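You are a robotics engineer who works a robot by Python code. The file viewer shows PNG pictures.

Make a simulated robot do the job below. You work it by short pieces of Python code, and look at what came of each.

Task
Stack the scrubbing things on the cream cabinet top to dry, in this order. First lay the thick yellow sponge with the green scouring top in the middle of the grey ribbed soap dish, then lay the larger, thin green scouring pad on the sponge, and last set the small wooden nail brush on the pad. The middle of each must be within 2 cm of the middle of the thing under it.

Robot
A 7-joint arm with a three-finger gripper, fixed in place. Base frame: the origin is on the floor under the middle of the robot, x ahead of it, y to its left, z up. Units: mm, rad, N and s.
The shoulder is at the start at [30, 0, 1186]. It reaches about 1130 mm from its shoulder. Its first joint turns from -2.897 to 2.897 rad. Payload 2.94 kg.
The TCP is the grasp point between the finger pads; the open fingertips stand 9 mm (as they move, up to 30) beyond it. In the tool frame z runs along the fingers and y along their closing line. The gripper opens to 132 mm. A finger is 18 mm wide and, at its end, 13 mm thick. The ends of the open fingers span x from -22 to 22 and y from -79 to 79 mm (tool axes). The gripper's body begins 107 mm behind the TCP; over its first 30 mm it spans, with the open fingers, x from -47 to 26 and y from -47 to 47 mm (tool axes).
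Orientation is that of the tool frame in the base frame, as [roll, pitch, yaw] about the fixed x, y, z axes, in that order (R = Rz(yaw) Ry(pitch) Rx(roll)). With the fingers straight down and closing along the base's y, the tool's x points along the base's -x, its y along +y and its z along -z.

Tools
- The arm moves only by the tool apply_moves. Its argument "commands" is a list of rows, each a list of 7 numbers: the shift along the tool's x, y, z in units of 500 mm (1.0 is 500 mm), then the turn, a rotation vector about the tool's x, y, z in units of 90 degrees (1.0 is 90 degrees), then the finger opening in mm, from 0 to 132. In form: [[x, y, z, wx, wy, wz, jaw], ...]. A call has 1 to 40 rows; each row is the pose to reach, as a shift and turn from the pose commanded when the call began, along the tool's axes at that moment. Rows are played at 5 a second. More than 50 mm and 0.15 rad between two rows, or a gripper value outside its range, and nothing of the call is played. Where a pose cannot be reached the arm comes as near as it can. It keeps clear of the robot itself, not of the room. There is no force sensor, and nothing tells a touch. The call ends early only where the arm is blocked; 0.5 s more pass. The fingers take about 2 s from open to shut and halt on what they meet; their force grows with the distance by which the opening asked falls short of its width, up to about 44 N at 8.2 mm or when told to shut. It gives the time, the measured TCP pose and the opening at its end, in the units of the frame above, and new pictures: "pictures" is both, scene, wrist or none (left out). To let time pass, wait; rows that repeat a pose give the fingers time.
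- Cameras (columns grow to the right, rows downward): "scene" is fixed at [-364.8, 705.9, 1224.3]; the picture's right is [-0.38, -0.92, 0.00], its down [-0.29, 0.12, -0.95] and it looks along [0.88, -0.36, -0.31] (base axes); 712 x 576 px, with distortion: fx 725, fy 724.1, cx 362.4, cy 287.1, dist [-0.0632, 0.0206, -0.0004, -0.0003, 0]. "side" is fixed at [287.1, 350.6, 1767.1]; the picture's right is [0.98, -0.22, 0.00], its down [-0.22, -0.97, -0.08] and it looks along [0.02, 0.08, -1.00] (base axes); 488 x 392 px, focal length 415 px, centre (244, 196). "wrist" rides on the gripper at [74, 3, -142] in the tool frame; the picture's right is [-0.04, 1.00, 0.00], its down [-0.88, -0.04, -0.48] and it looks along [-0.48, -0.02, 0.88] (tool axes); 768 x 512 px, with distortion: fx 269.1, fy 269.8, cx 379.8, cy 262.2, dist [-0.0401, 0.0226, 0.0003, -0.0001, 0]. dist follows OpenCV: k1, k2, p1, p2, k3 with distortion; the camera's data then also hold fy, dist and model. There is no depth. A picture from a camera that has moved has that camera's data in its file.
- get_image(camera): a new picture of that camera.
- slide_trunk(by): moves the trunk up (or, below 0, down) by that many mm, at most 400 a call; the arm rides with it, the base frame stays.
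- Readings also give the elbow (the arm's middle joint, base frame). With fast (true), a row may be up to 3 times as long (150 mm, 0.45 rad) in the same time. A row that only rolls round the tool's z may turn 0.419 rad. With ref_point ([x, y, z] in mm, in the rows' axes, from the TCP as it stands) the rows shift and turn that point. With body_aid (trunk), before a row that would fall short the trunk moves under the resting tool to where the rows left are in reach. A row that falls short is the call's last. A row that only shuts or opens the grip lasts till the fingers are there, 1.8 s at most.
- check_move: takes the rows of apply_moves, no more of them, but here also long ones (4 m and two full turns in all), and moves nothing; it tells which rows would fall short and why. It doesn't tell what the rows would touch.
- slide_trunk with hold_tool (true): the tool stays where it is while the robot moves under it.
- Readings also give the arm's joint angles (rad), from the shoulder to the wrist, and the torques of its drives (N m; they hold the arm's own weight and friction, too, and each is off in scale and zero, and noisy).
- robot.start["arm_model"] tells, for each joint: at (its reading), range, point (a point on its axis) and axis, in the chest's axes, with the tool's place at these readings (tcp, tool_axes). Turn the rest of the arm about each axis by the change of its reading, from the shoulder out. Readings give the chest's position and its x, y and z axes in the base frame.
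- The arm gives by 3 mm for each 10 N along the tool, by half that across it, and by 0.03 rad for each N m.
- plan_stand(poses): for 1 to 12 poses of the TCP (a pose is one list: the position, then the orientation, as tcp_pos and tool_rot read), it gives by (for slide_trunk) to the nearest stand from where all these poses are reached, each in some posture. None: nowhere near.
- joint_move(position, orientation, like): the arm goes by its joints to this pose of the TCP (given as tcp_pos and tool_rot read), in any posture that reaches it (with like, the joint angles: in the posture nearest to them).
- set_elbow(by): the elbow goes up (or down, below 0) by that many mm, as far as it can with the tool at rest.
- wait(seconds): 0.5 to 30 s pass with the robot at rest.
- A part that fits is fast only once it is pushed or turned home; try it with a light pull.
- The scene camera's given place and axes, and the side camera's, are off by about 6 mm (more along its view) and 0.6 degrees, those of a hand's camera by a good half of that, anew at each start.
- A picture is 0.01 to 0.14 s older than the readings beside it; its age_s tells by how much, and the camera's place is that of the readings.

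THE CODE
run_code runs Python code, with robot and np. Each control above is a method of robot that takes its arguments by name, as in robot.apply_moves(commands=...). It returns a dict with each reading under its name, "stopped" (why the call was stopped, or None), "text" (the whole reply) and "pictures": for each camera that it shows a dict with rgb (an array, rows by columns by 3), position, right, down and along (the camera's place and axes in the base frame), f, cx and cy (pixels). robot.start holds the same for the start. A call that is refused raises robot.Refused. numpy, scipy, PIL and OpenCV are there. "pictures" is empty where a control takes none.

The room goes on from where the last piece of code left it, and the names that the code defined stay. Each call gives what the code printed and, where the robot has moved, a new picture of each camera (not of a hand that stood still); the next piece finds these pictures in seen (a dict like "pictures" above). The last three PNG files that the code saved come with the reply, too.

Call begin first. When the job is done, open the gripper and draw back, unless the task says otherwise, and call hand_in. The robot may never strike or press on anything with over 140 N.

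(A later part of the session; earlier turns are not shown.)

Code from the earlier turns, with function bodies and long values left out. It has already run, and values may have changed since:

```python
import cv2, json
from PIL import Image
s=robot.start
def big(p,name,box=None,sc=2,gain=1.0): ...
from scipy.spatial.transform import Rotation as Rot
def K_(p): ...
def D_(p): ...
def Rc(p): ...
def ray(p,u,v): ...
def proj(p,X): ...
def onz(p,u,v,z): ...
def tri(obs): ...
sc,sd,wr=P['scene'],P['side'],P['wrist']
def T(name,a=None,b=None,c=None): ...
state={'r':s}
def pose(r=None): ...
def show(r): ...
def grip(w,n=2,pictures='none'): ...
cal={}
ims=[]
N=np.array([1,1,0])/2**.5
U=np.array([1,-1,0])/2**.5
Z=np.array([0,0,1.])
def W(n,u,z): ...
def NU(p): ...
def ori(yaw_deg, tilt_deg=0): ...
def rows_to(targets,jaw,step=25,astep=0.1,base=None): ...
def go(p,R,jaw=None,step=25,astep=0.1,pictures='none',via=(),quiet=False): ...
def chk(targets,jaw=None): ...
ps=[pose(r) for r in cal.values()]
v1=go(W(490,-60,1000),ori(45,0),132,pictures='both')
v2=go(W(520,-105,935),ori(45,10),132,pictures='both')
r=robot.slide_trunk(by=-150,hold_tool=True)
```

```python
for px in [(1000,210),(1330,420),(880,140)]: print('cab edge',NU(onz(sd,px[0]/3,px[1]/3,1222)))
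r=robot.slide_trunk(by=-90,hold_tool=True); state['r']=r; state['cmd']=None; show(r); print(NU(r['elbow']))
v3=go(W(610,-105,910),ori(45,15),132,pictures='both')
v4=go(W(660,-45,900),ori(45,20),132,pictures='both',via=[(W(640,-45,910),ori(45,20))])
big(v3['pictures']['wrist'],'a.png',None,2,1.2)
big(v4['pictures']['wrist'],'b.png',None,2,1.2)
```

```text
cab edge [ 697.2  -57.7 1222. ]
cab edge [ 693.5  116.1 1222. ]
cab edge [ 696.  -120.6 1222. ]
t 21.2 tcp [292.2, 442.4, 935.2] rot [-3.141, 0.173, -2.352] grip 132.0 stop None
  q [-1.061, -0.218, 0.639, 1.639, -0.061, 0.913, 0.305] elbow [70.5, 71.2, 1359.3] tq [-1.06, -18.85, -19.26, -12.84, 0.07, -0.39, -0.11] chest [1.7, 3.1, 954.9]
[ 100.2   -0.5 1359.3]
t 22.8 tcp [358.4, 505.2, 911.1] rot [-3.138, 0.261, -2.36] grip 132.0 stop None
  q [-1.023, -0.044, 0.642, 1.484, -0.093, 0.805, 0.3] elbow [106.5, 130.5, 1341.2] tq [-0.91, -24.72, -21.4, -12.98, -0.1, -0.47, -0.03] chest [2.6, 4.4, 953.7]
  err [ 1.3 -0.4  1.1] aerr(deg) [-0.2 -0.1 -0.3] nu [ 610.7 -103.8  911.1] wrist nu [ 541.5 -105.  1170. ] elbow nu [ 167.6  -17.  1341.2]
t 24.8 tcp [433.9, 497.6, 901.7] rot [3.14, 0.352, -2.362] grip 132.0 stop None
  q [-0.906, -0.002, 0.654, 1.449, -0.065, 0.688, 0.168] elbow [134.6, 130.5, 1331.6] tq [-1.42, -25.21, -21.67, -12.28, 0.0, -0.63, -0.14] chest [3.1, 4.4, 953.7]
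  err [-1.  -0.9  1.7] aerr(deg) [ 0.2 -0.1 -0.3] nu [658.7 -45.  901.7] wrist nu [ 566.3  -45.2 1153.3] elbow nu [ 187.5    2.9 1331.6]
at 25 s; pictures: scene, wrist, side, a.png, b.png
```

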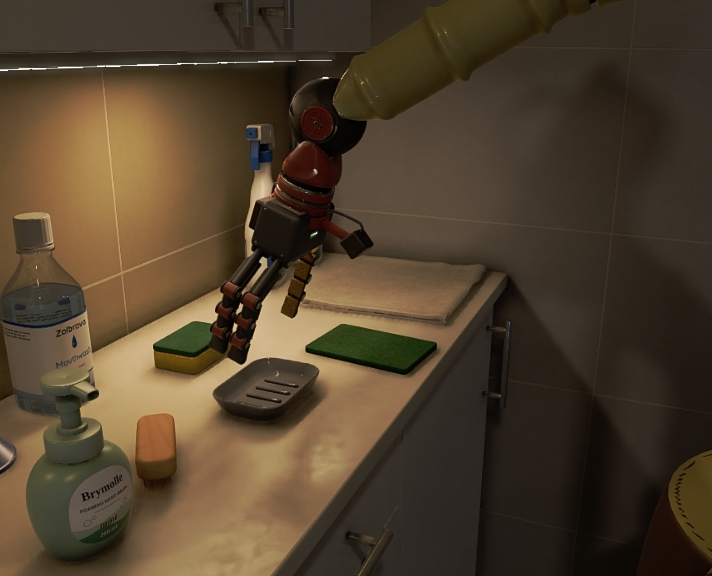

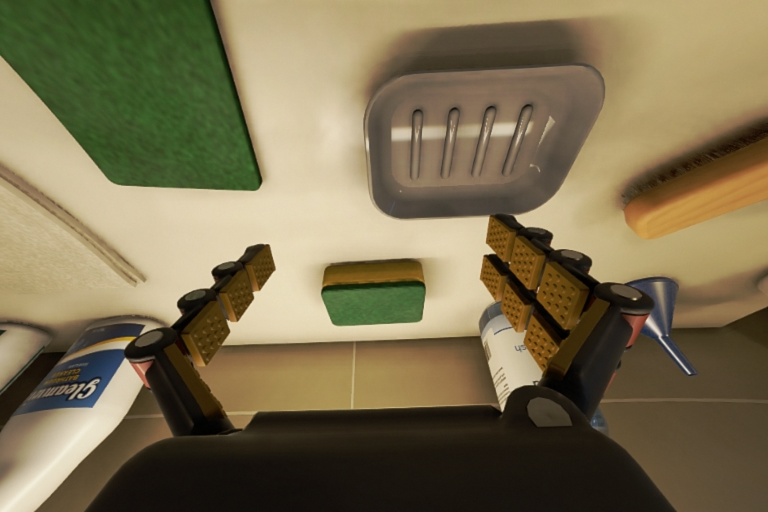

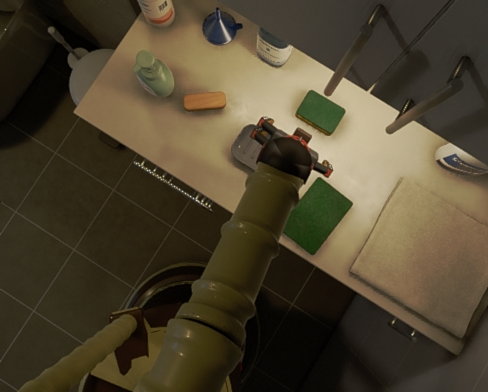

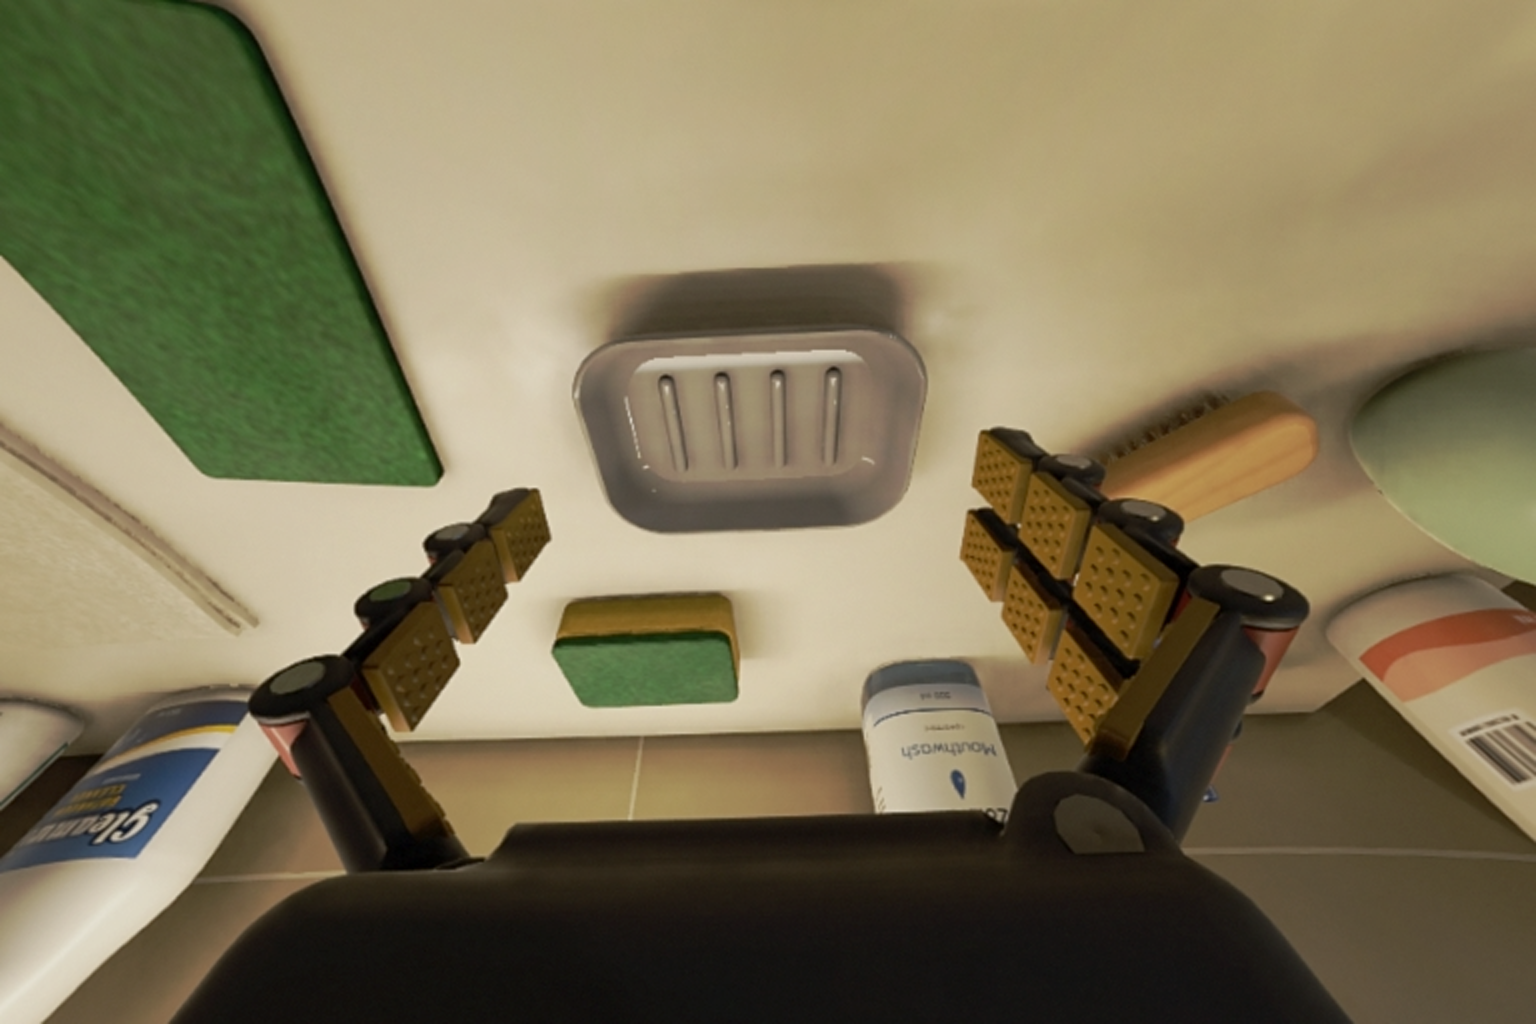

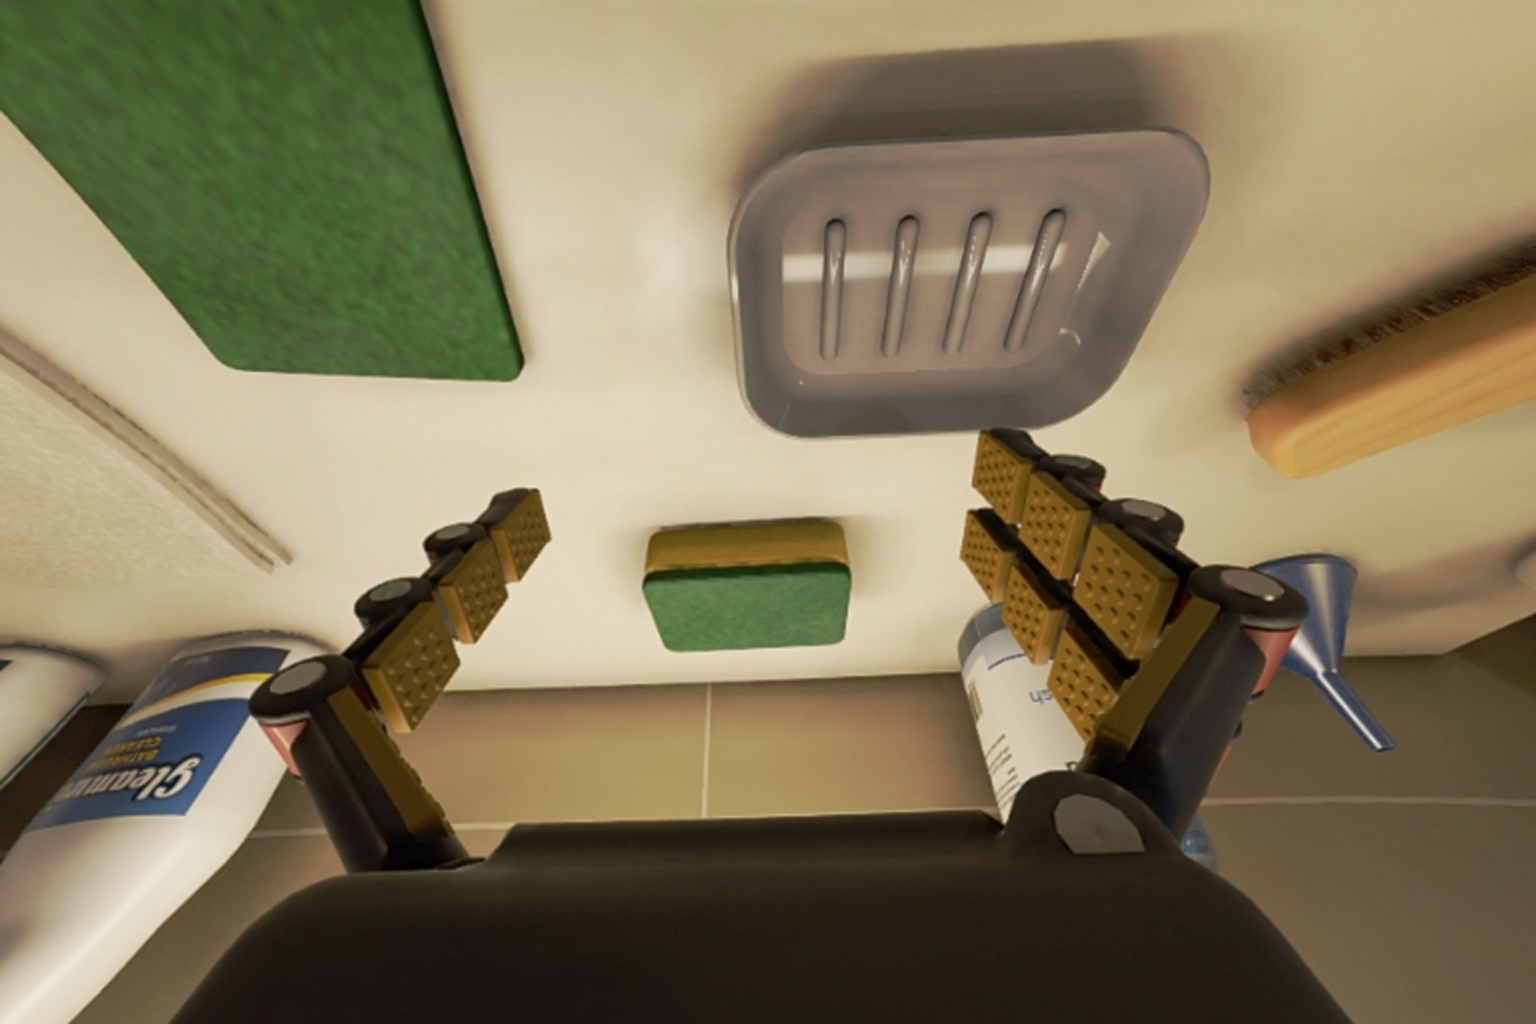

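```python
from scipy.optimize import least_squares
from scipy.spatial import ConvexHull
from skimage import measure
```

```text
Traceback (most recent call last):
  File "code7", line 4, in <module>
    from skimage import measure
ModuleNotFoundError: No module named 'skimage'
at 25 s; pictures: none, as the robot has not moved
```

```python
from scipy.optimize import least_squares
from scipy.spatial import ConvexHull
from scipy.ndimage import map_coordinates, gaussian_filter
def rrect(c,yaw,L,Wd,rad,z,k=6):
    pts=[]
    for i,(sx,sy) in enumerate([(1,1),(-1,1),(-1,-1),(1,-1)]):
        for a in np.linspace(0,np.pi/2,k)+i*np.pi/2:
            pts.append([sx*(L/2-rad)+rad*np.cos(a),sy*(Wd/2-rad)+rad*np.sin(a)])
    pts=np.array(pts); cs,sn=np.cos(yaw),np.sin(yaw)
    return np.c_[pts@np.array([[cs,sn],[-sn,cs]])+c[:2],np.full(len(pts),z)]
def greenmask(p,up=4):
    im=cv2.resize(p['rgb'].astype(np.float32),None,fx=up,fy=up,interpolation=cv2.INTER_CUBIC)
    im=cv2.GaussianBlur(im,(0,0),1.5)
    return (im[...,1]-im[...,0]>0.10*im[...,1]+1)&(im[...,1]>im[...,2]*1.2)
def contour(p,X,up=4):
    m=greenmask(p,up).astype(np.uint8); n,lab=cv2.connectedComponents(m)
    u,v=((proj(p,X)[0]+.5)*up-.5).round().astype(int)
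    u=np.clip(u,0,m.shape[1]-1);v=np.clip(v,0,m.shape[0]-1)
    if lab[v,u]==0: return None
    cs,_=cv2.findContours((lab==lab[v,u]).astype(np.uint8),cv2.RETR_EXTERNAL,cv2.CHAIN_APPROX_NONE)
    c=(max(cs,key=len)[:,0]+.5)/up-.5
    ok=(c[:,0]>2)&(c[:,1]>2)&(c[:,0]<p['rgb'].shape[1]-3)&(c[:,1]<p['rgb'].shape[0]-3)
    c=c[ok]; return c[::max(1,len(c)//80)]
views=[('wrist',s),('wrist',v1),('wrist',v2),('wrist',v3),('wrist',v4),('scene',s),('side',s)]
ims=[]
for cam,r in views:
    p=r['pictures'][cam]; im=p['rgb'].copy()
    for X in ([510,569,873],[470,375,851]):
        c=contour(p,X)
        if c is not None:
            for q in c: cv2.circle(im,tuple(map(int,q.round())),1,(255,0,255),-1)
    ims.append(cv2.copyMakeBorder(im,0,576-im.shape[0],0,768-im.shape[1],cv2.BORDER_CONSTANT))
Image.fromarray(np.vstack([np.hstack(ims[1:3]),np.hstack(ims[3:5]),np.hstack(ims[5:7])])).save('a.png')
```

```text
at 25 s; pictures: a.png
```

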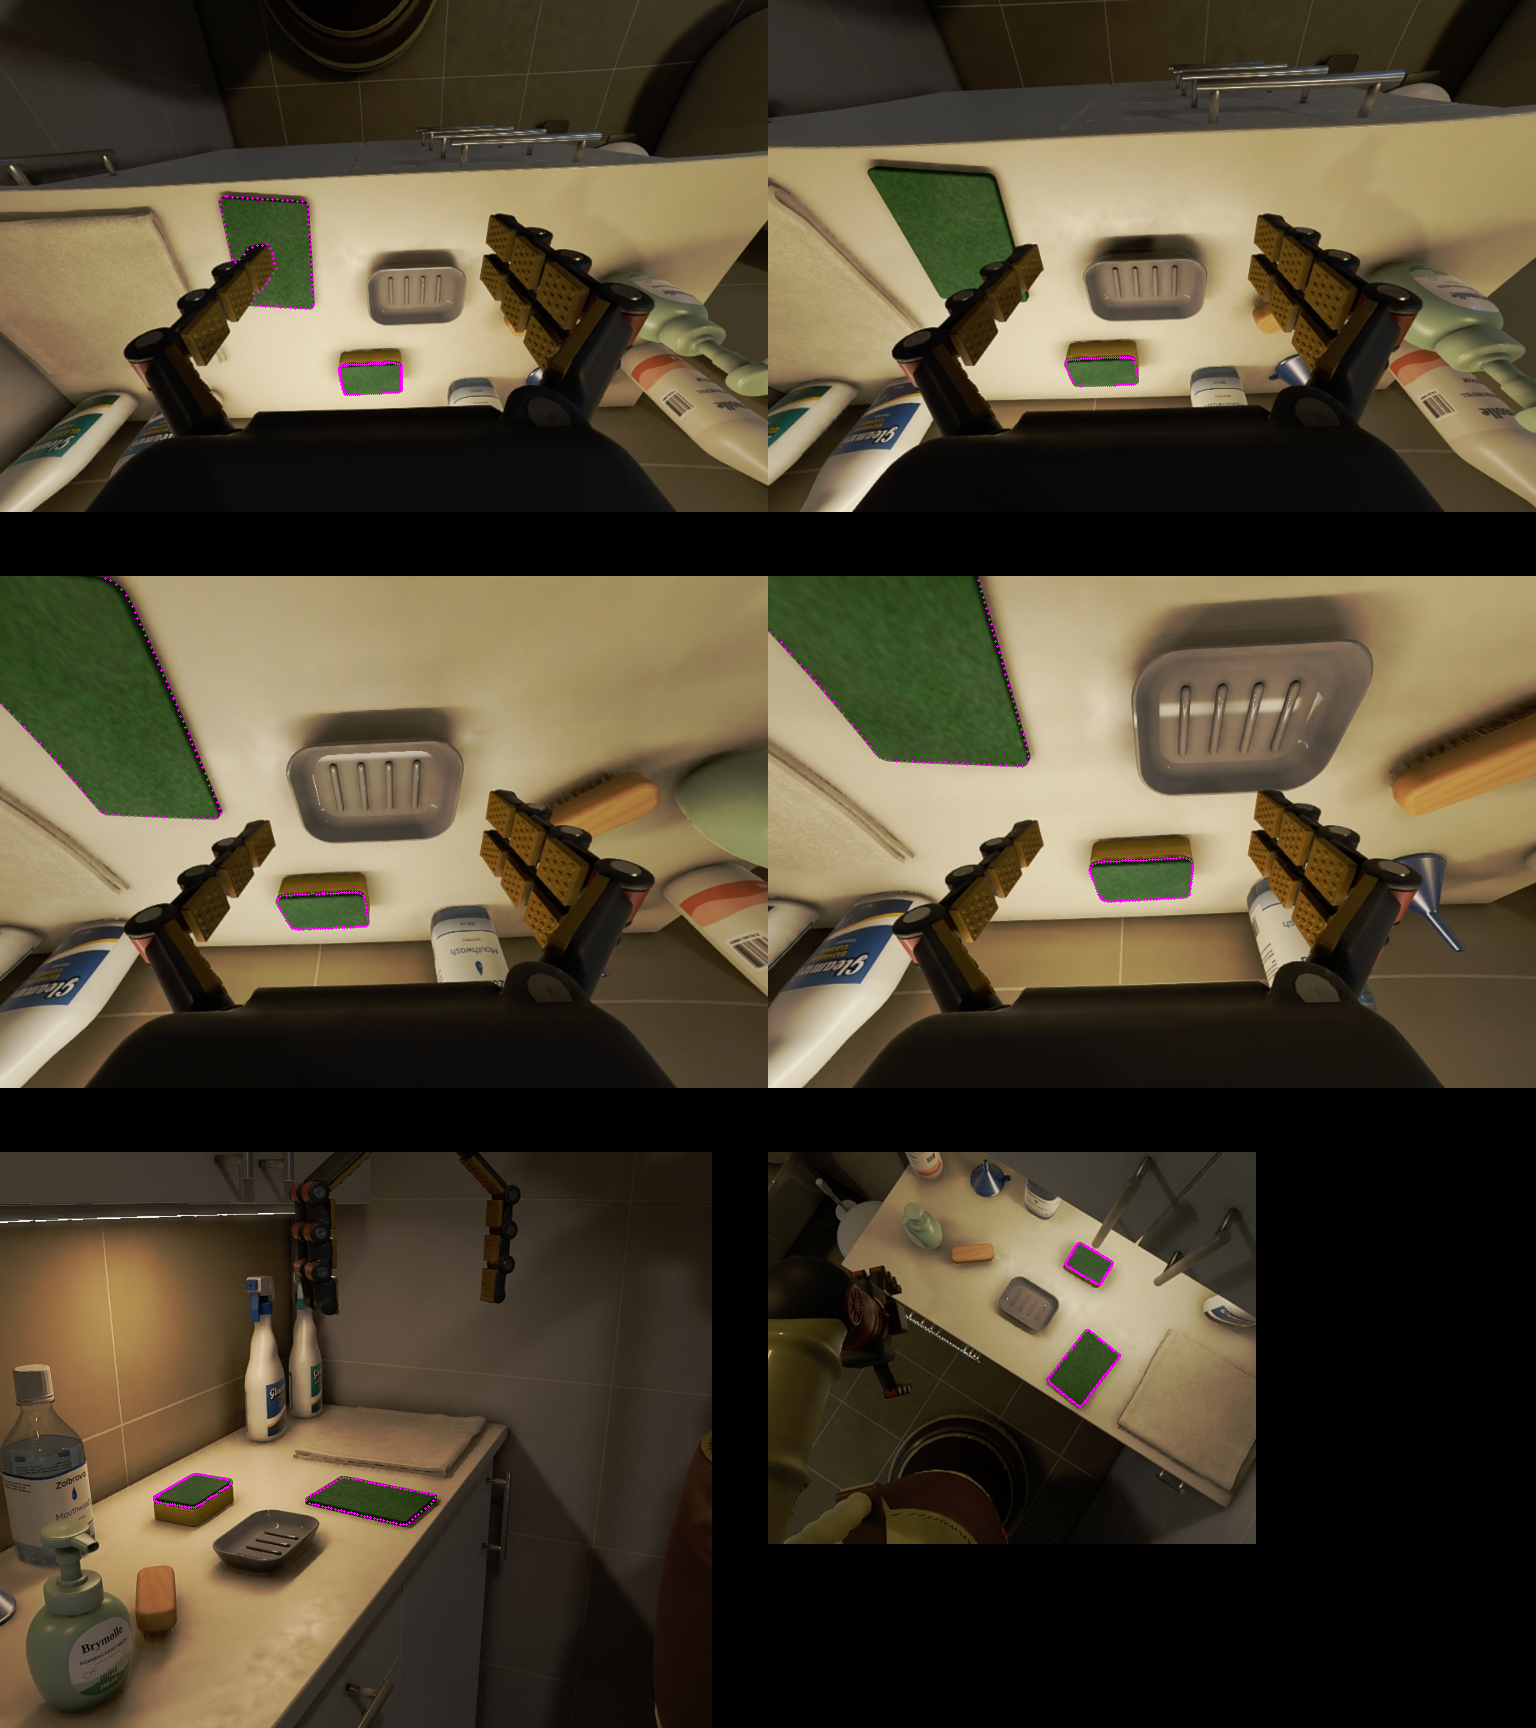

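```python
fm=np.zeros((512,768),np.uint8)
cv2.fillPoly(fm,[np.array([(118,345),(170,295),(205,258),(262,236),(283,262),(262,310),(215,375),(240,405),(490,400),(515,385),(505,335),(474,285),(478,208),(520,205),(600,250),(662,295),(655,345),(610,425),(700,511),(70,511),(150,430)])],1)
cv2.fillPoly(fm,[np.array([(0,511),(150,430),(240,405),(500,400),(620,430),(767,511)])],1)
def adj(p,d,dv=None):
    q=dict(p); R=Rc(p).T
    pos=np.array(p['position'],float)+R@d[:3]; R=R@Rot.from_rotvec(d[3:6]/1000).as_matrix()
    if dv is not None:
        pos=pos+dv[:3]; R=Rot.from_rotvec(dv[3:6]/1000).as_matrix()@R
    q['position']=pos;q['right'],q['down'],q['along']=R.T; return q
def fproj(p,X):
    Xc=(X-p['position'])@Rc(p).T; return Xc[:,:2]/Xc[:,2:]
def undist(p,uv): return cv2.undistortPoints(np.array(uv,float)[:,None],K_(p),D_(p))[:,0]
def dist_(p,xy): return cv2.projectPoints(np.c_[xy,np.ones(len(xy))],np.zeros(3),np.zeros(3),K_(p),D_(p))[0][:,0]
def models(m):
    zc=m['zc']
    pad=np.vstack([rrect(m['pad'][:2],m['pad'][2],m['pad'][3],m['pad'][4],6,z) for z in (zc+.5,zc+m['pad'][5])])
    sp=np.vstack([rrect(m['sp'][:2],m['sp'][2],m['sp'][3],m['sp'][4],7,z) for z in (zc+.5,zc+m['sp'][5])])
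    di=rrect(m['di'][:2],m['di'][2],m['di'][3],m['di'][4],m['di'][6],zc+m['di'][5],8)
    return {'pad':pad,'sp':sp,'di':di}
def unpack(x):
    m={'zc':x[0],'pad':x[1:7],'sp':x[7:13],'di':x[13:20]}
    off={'wrist':x[20:26],'scene':x[26:32],'side':x[32:38]}
    return m,off,x[38:].reshape(-1,6)
def cams(x):
    m,off,dv=unpack(x)
    return [adj(r['pictures'][c],off[c],dv[i] if c=='wrist' else None) for i,(c,r) in enumerate(views)]
def hulld(xy,q):
    h=ConvexHull(xy); return (q@h.equations[:,:2].T+h.equations[:,2]).max(1)
def edges(p,cam,X,rng,name,n=70,mask=fm):
    xy=fproj(p,X); h=xy[ConvexHull(xy).vertices]; h=np.vstack([h,h[:1]])
    d=np.r_[0,np.cumsum(np.linalg.norm(np.diff(h,axis=0),axis=1))]; t=np.linspace(0,d[-1],n,endpoint=False)
    f=lambda t:np.c_[np.interp(t%d[-1],d,h[:,0]),np.interp(t%d[-1],d,h[:,1])]
    a=f(t); keep=np.linalg.norm(a,axis=1)<1.7
    uv=dist_(p,a); tg=dist_(p,f(t+1e-4))-uv; tg/=np.linalg.norm(tg,axis=1)[:,None]; nr=np.c_[tg[:,1],-tg[:,0]]
    im=p['rgb'].astype(float); g=gaussian_filter(im[...,2] if name=='sp' else im[...,0],0.6)
    H,Wd=g.shape; out=[]; ss=np.arange(-rng,rng+.01,.1)
    for q,nn,k in zip(uv,nr,keep):
        if not k or not(5<q[0]<Wd-6 and 5<q[1]<H-6): continue
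        if cam=='wrist' and mask[int(q[1]),int(q[0])]: continue
        pr=map_coordinates(g,[q[1]+ss*nn[1],q[0]+ss*nn[0]],order=3,prefilter=True) if False else map_coordinates(g,[q[1]+ss*nn[1],q[0]+ss*nn[0]],order=1)
        gr=gaussian_filter(np.gradient(pr,.1),4); i=np.argmax(gr)
        if gr[i]<(18 if name=='di' else 8) or i<3 or i>len(ss)-4: continue
        out.append(q+ss[i]*nn)
    return np.array(out)
x=np.r_[841,449,348,np.radians(38),146,96,9, 510,569,np.radians(-45),92,64,31, 363,514,np.radians(-45),122,88,24,22,np.zeros(18),np.zeros(6*len(views))]
for it,rng in enumerate([9,6,4,3,2.5]):
    M=models(unpack(x)[0]); obs=[]
    for i,p in enumerate(cams(x)):
        for k,X in M.items():
            e=edges(p,views[i][0],X,rng,k)
            if len(e): obs.append((i,k,undist(p,e),e))
    def res(x):
        m,off,dv=unpack(x); M=models(m); C=cams(x); out=[]
        for i,k,q,e in obs: out.append(hulld(fproj(C[i],M[k]),q)*C[i]['f']/0.5/2)
        pr=np.r_[off['wrist']/[2,2,3,4,4,4],off['scene']/[4,4,7,7,7,7],off['side']/[4,4,7,7,7,7],(dv/[.7,.7,.7,2.5,2.5,2.5]).ravel()]
        rr=np.concatenate(out); rr=np.sign(rr)*np.sqrt(2*np.log1p(rr**2/.5)*.25)
        return np.r_[rr,pr]
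    so=least_squares(res,x,x_scale=np.where(np.isin(np.arange(len(x)),[3,9,15]),.01,1),max_nfev=15); x=so.x
m,off,dv=unpack(x)
print('zc',m['zc'])
for k in ['pad','sp','di']: print(k,m[k],'yaw',np.degrees(m[k][2]),'nu',NU([*m[k][:2],0]))
print(off); print(dv)
M=models(m);ims=[]
for i,p in enumerate(cams(x)):
    im=cv2.resize(p['rgb'],None,fx=2,fy=2,interpolation=cv2.INTER_CUBIC)
    for k,X in M.items():
        xy=fproj(p,X); h=xy[ConvexHull(xy).vertices]; h=np.vstack([np.linspace(a,b,10) for a,b in zip(h,np.roll(h,-1,0))]); h=h[np.linalg.norm(h,axis=1)<1.8]
        cv2.polylines(im,[(((dist_(p,h)+.5)*2-.5)*16).round().astype(np.int32)],True,(255,0,255),1,cv2.LINE_AA,4)
    ims.append(im)
Image.fromarray(ims[4]).save('a.png');Image.fromarray(ims[5]).save('b.png');Image.fromarray(ims[2]).save('c.png')
```

```text
zc 840.4970279975481
pad [451.1 342.6   0.7 154.5  98.7   8.5] yaw 38.568978738592875 nu [561.3  76.7   0. ]
sp [513.6 565.8  -0.8  93.6  65.   32.2] yaw -43.87736862560725 nu [763.3 -36.9   0. ]
di [364.6 510.4  -0.8 121.5  87.3  24.5  23.6] yaw -45.28079528624544 nu [ 618.7 -103.1    0. ]
{'wrist': array([ 0.3,  0. , -2.4, -1.5,  4.5,  3.3]), 'scene': array([ 3.8,  2.5,  6.4,  1. ,  5.2, -2. ]), 'side': array([ 1.5, -0.8, -3.1, -1.5,  3.1,  1.3])}
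[[-0.1  0.1  0.  -0.   0.8 -0.2]
 [ 0.1  0.3 -0.1  1.3  0.7  1.5]
 [-0.2 -0.1  0.1 -0.5  0.1 -0.5]
 [ 0.3 -0.2 -0.1  0.4 -1.2 -1.6]
 [-0.1 -0.   0.1  1.6  1.1  0.9]
 [ 0.   0.   0.   0.   0.   0. ]
 [ 0.   0.   0.   0.   0.   0. ]]
at 25 s; pictures: a.png, b.png, c.png
```

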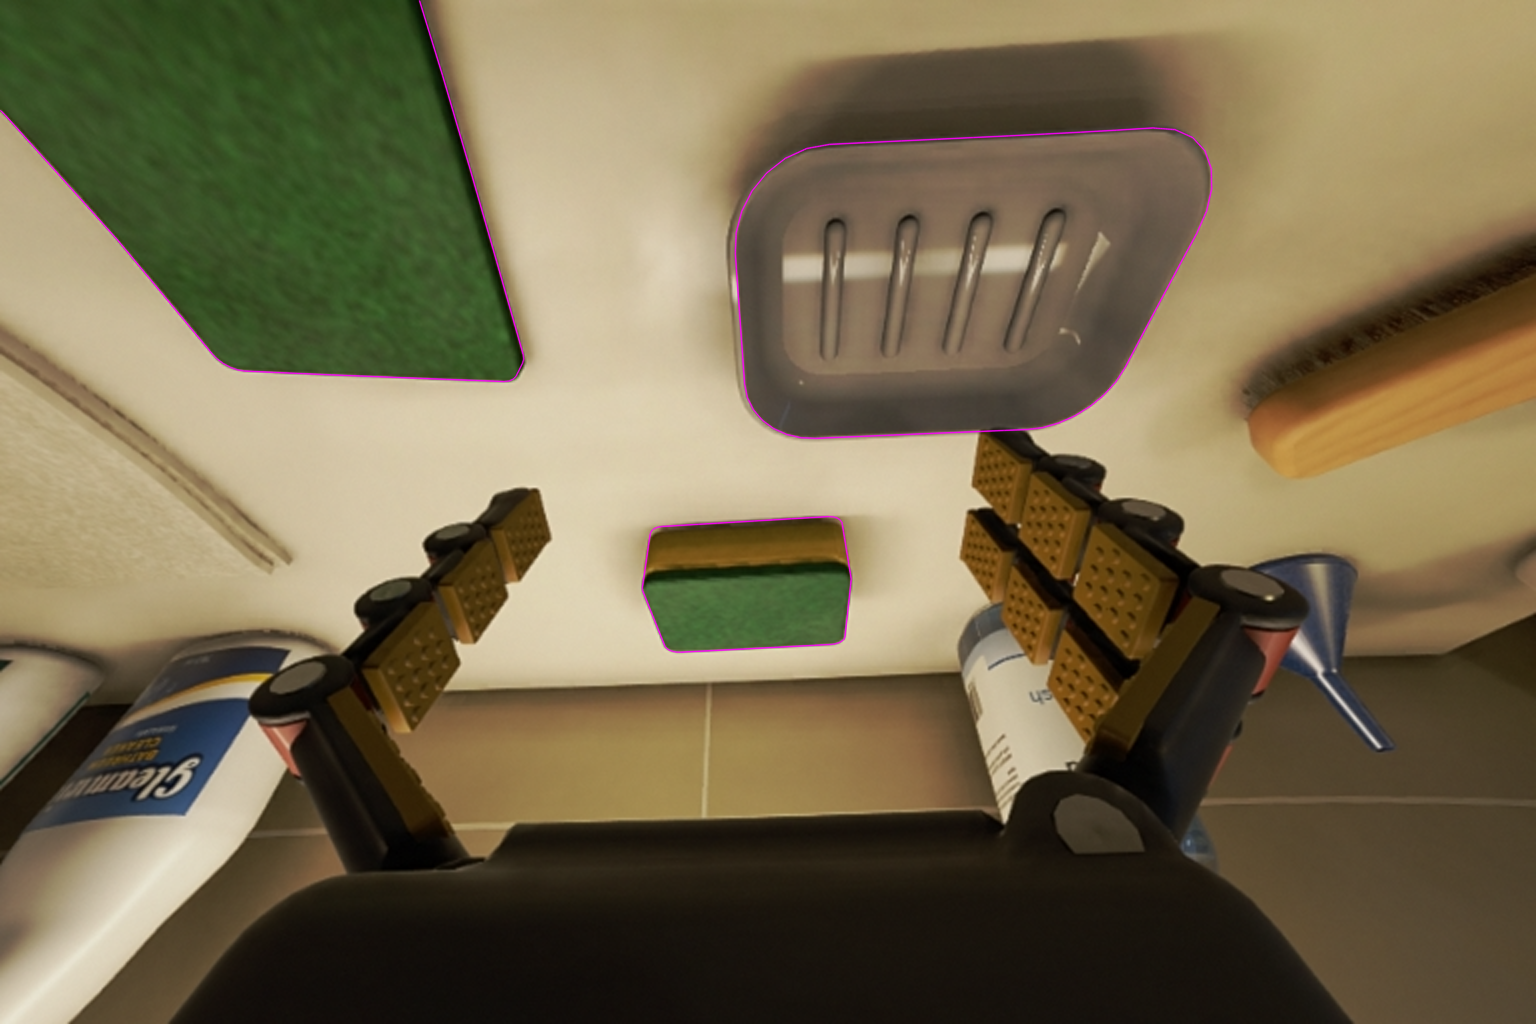

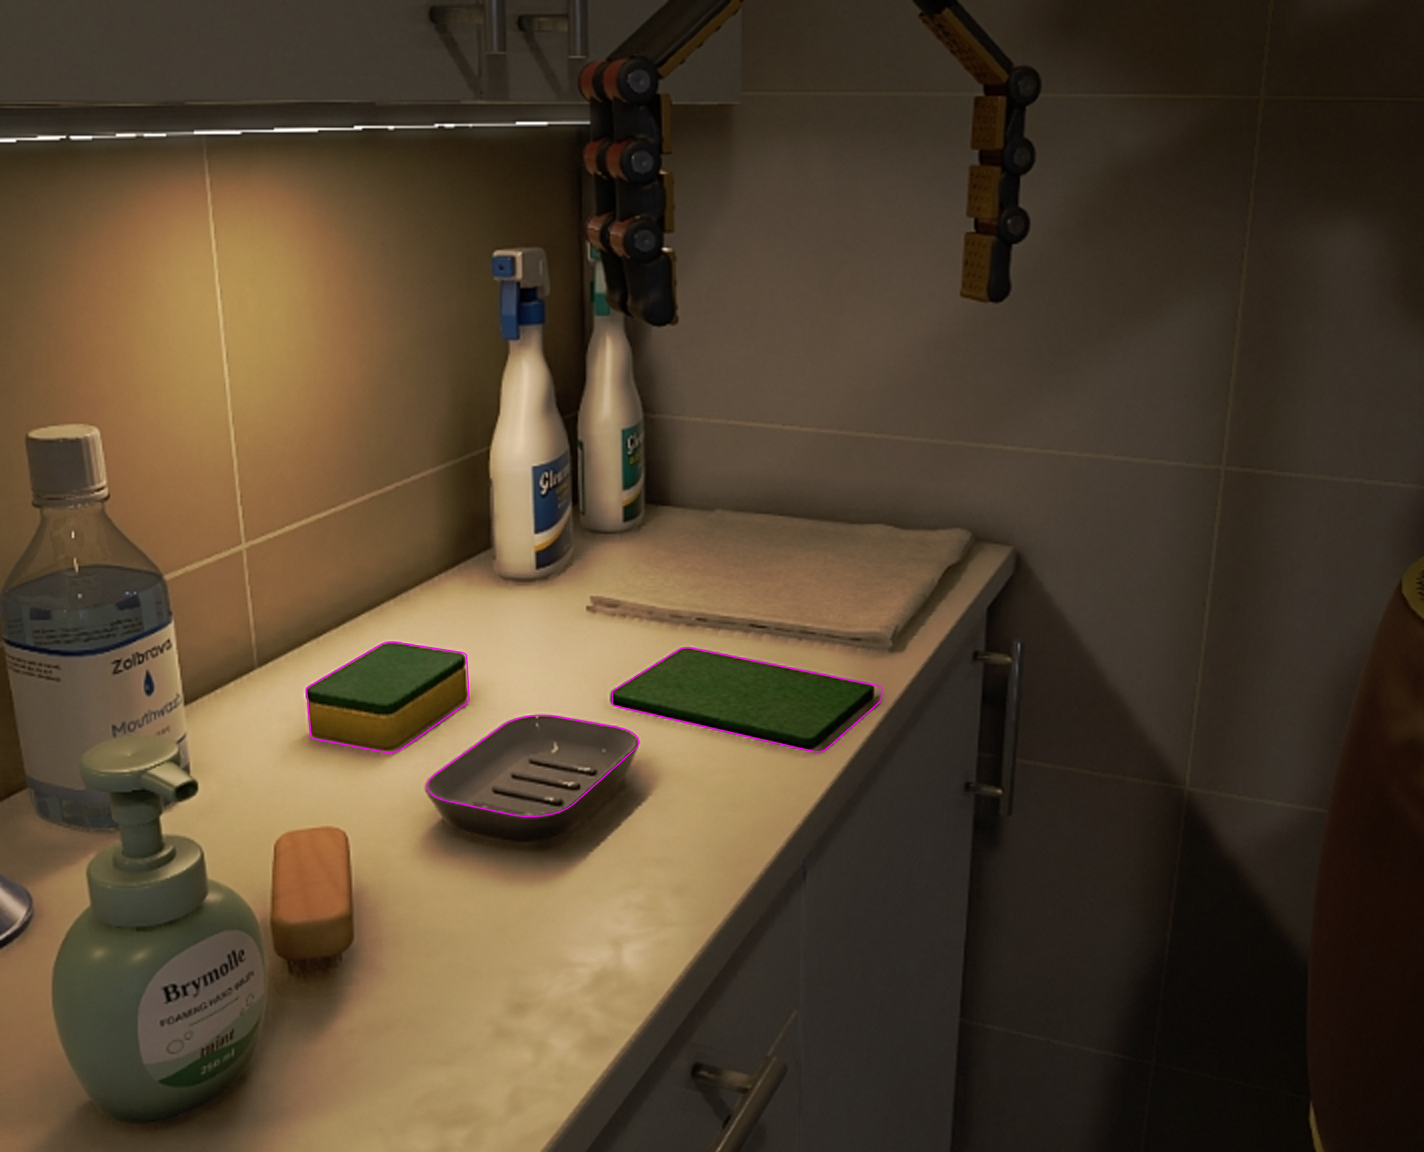

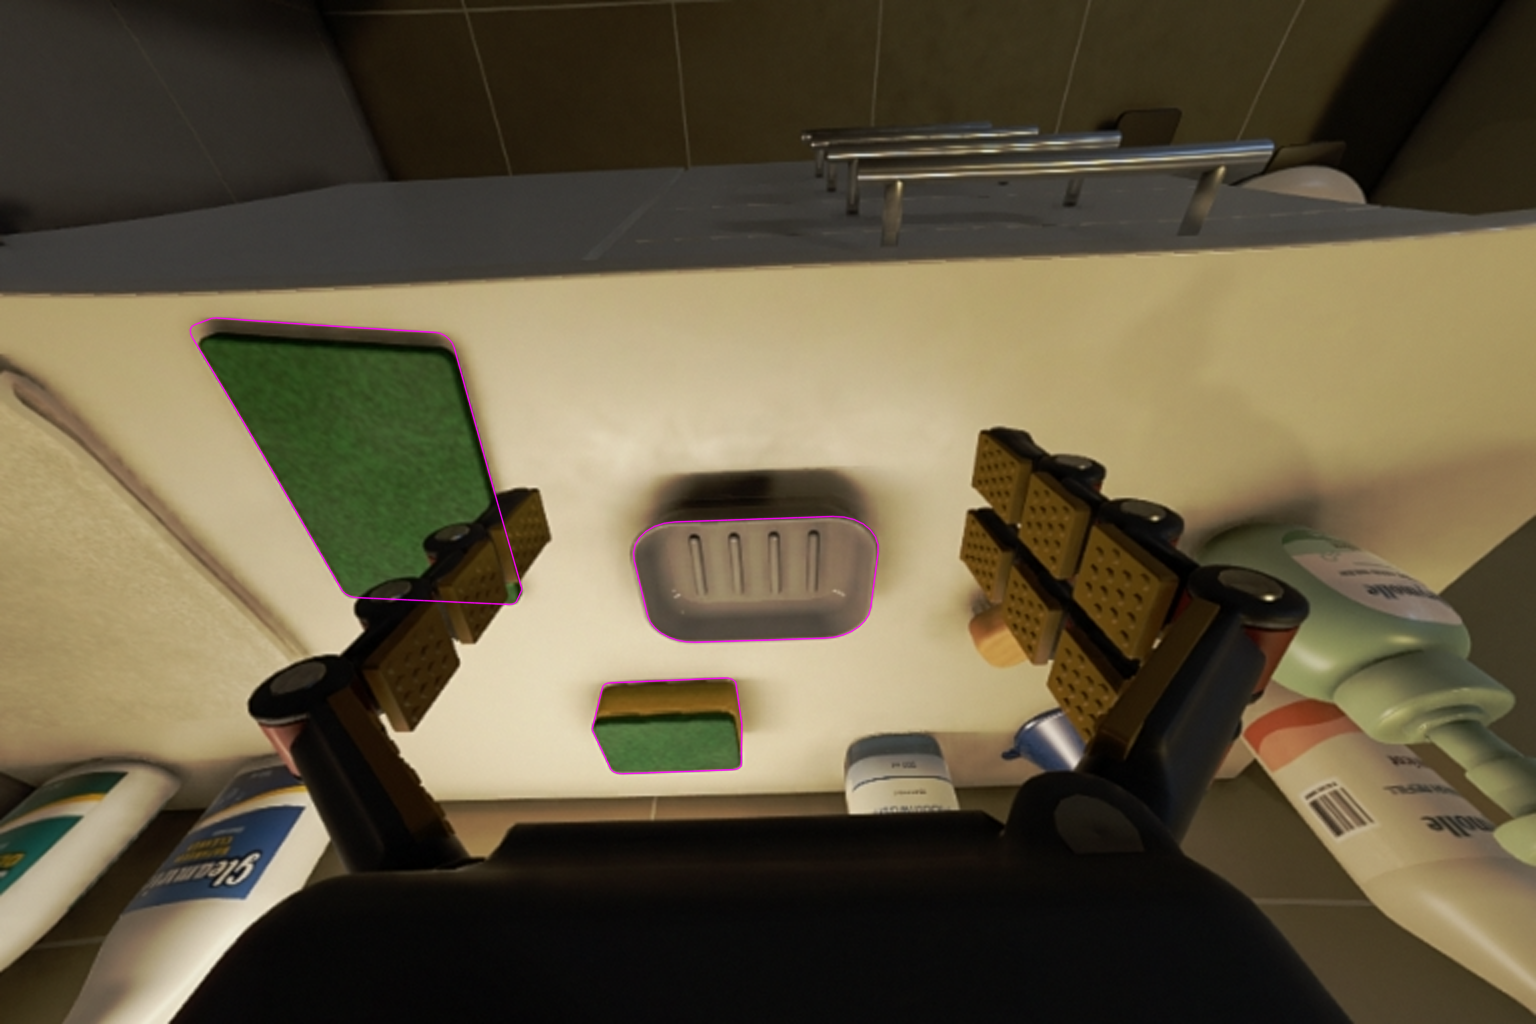

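```python
OFF=off; X0=x.copy(); C=cams(x)
def cam(r,c): return adj(r['pictures'][c] if 'pictures' in r else r[c],OFF[c])
h=lambda a:((a[0]+.5)/2-.5,(a[1]+.5)/2-.5)
for a,b,c in [((668,381),(835,227),(695,539)),((834,374),(1055,217),(813,535)),((682,466),(829,353),(702,592)),((828,460),(1013,346),(811,588))]:
    print(tri([(C[3],*h(a)),(C[4],*h(b)),(C[2],*h(c))]))
r=robot.set_elbow(by=-120); state['r']=r; show(r); print(NU(r['elbow']))
```

```text
(array([373.5, 474.6, 848. ]), [0.4, 0.6, 0.4])
(array([329.4, 518. , 849.4]), [0.4, 0.4, 0.2])
(array([401.9, 502.5, 848.1]), [0.1, 0.0, 0.1])
(array([357.7, 546. , 849. ]), [0.2, 0.4, 0.4])
t 26.7 tcp [433.9, 497.6, 902.0] rot [3.14, 0.352, -2.362] grip 132.0 stop None
  q [-0.904, -0.375, 1.45, 0.728, -0.049, 0.988, 0.145] elbow [114.6, 105.4, 1211.8] tq [-1.55, -22.64, -26.01, -13.89, -0.05, -0.78, -0.09] chest [3.5, 3.1, 933.8]
[ 155.6    6.5 1211.8]
at 27 s; pictures: scene, wrist, side
```

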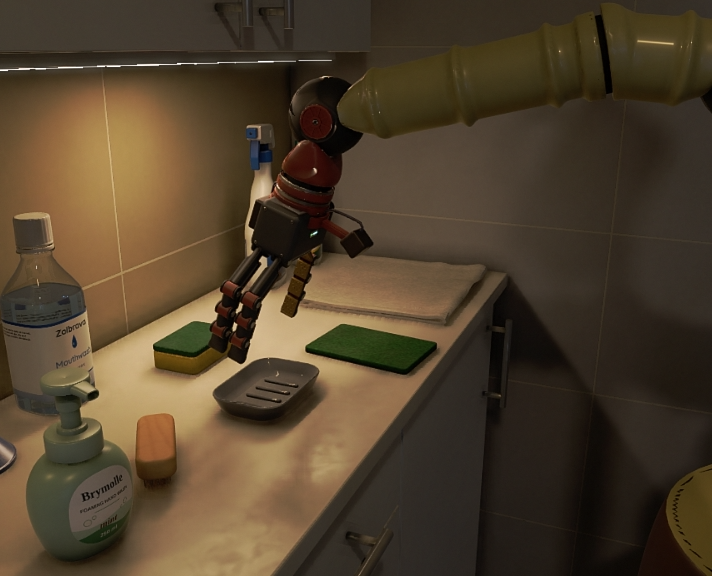

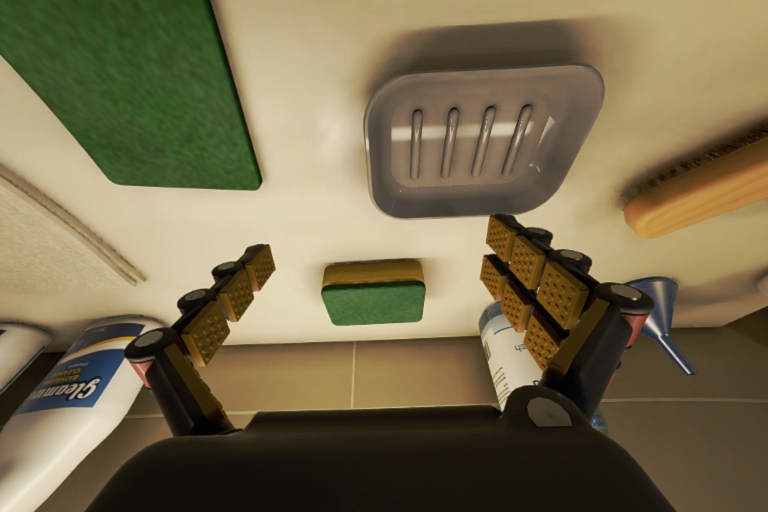

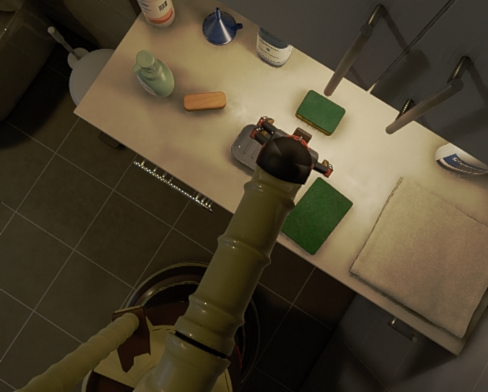

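```python
Rs=ori(46,6)
r=go(W(700,-37,895),ori(46,12),120,step=15,astep=0.05,pictures='both')
```

```text
t 28.7 tcp [469.8, 520.2, 896.6] rot [3.141, 0.214, -2.347] grip 119.9 stop None
  q [-0.876, -0.079, 1.265, 0.578, -0.019, 1.159, 0.087] elbow [163.5, 156.8, 1201.9] tq [-1.82, -28.57, -26.68, -14.12, -0.01, -0.36, -0.15] chest [4.0, 3.6, 933.8]
  err [ 1.  -0.9  1.6] aerr(deg) [ 0.2 -0.2 -0.5] nu [700.  -35.6 896.6] wrist nu [ 643.1  -35.  1158.5] elbow nu [ 226.5    4.7 1201.9]
at 29 s; pictures: scene, wrist, side
```

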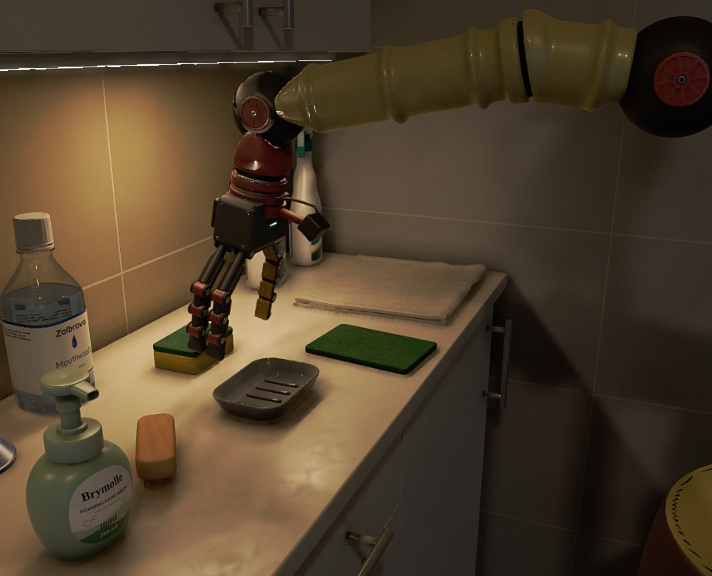

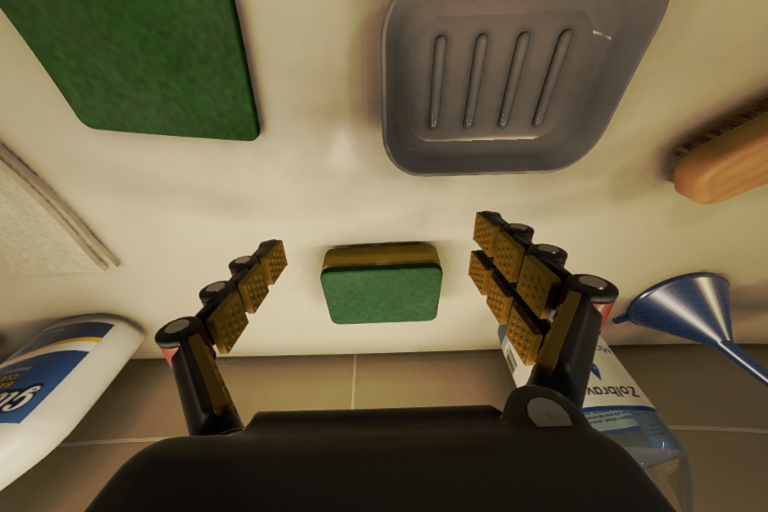

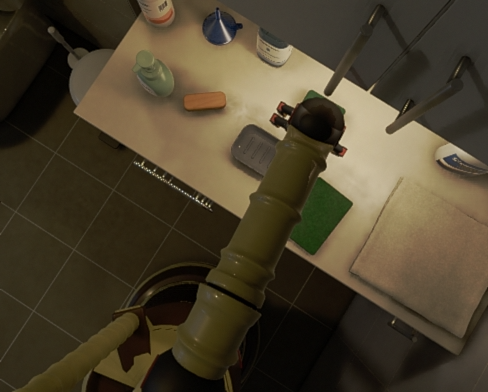

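```python
r=go(W(761.5,-37.3,881),Rs,120,step=12,astep=0.04,pictures='both',via=[(W(715,-37,883),ori(46,10))])
def crop(r,c,box,sc,name,gain=1.4,draw=None):
    p=cam(r,c); im=p['rgb'][box[1]:box[3],box[0]:box[2]]
    im=np.clip(255*(im/255.)**(1/gain),0,255).astype(np.uint8)
    im=cv2.resize(im,None,fx=sc,fy=sc,interpolation=cv2.INTER_CUBIC)
    for X in (draw or []):
        uv=(proj(p,X)-box[:2]+.5)*sc-.5
        if len(uv)==1: cv2.drawMarker(im,tuple(map(int,uv[0].round())),(255,0,255),cv2.MARKER_CROSS,12,1)
        else: cv2.polylines(im,[(uv*16).round().astype(np.int32)],True,(255,0,255),1,cv2.LINE_AA,4)
    Image.fromarray(im).save(name)
crop(r,'scene',[110,250,350,430],5,'a.png')
crop(r,'wrist',[200,120,580,400],3,'b.png',1.2,[rrect(m['sp'][:2],m['sp'][2],92,64,7,872.5)])
```

```text
t 30.2 tcp [512.2, 564.8, 881.4] rot [-3.137, 0.102, -2.346] grip 119.9 stop None
  q [-0.867, 0.297, 1.005, 0.401, -0.012, 1.33, 0.073] elbow [218.2, 220.6, 1166.3] tq [-1.3, -36.3, -26.18, -13.75, 0.01, -0.04, -0.14] chest [4.5, 4.8, 932.3]
  err [ 0.1 -0.   0.4] aerr(deg) [-0.3 -0.1 -0.4] nu [761.6 -37.2 881.4] wrist nu [ 734.3  -38.1 1148. ] elbow nu [ 310.3   -1.7 1166.3]
at 30 s; pictures: scene, wrist, side, a.png, b.png
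```

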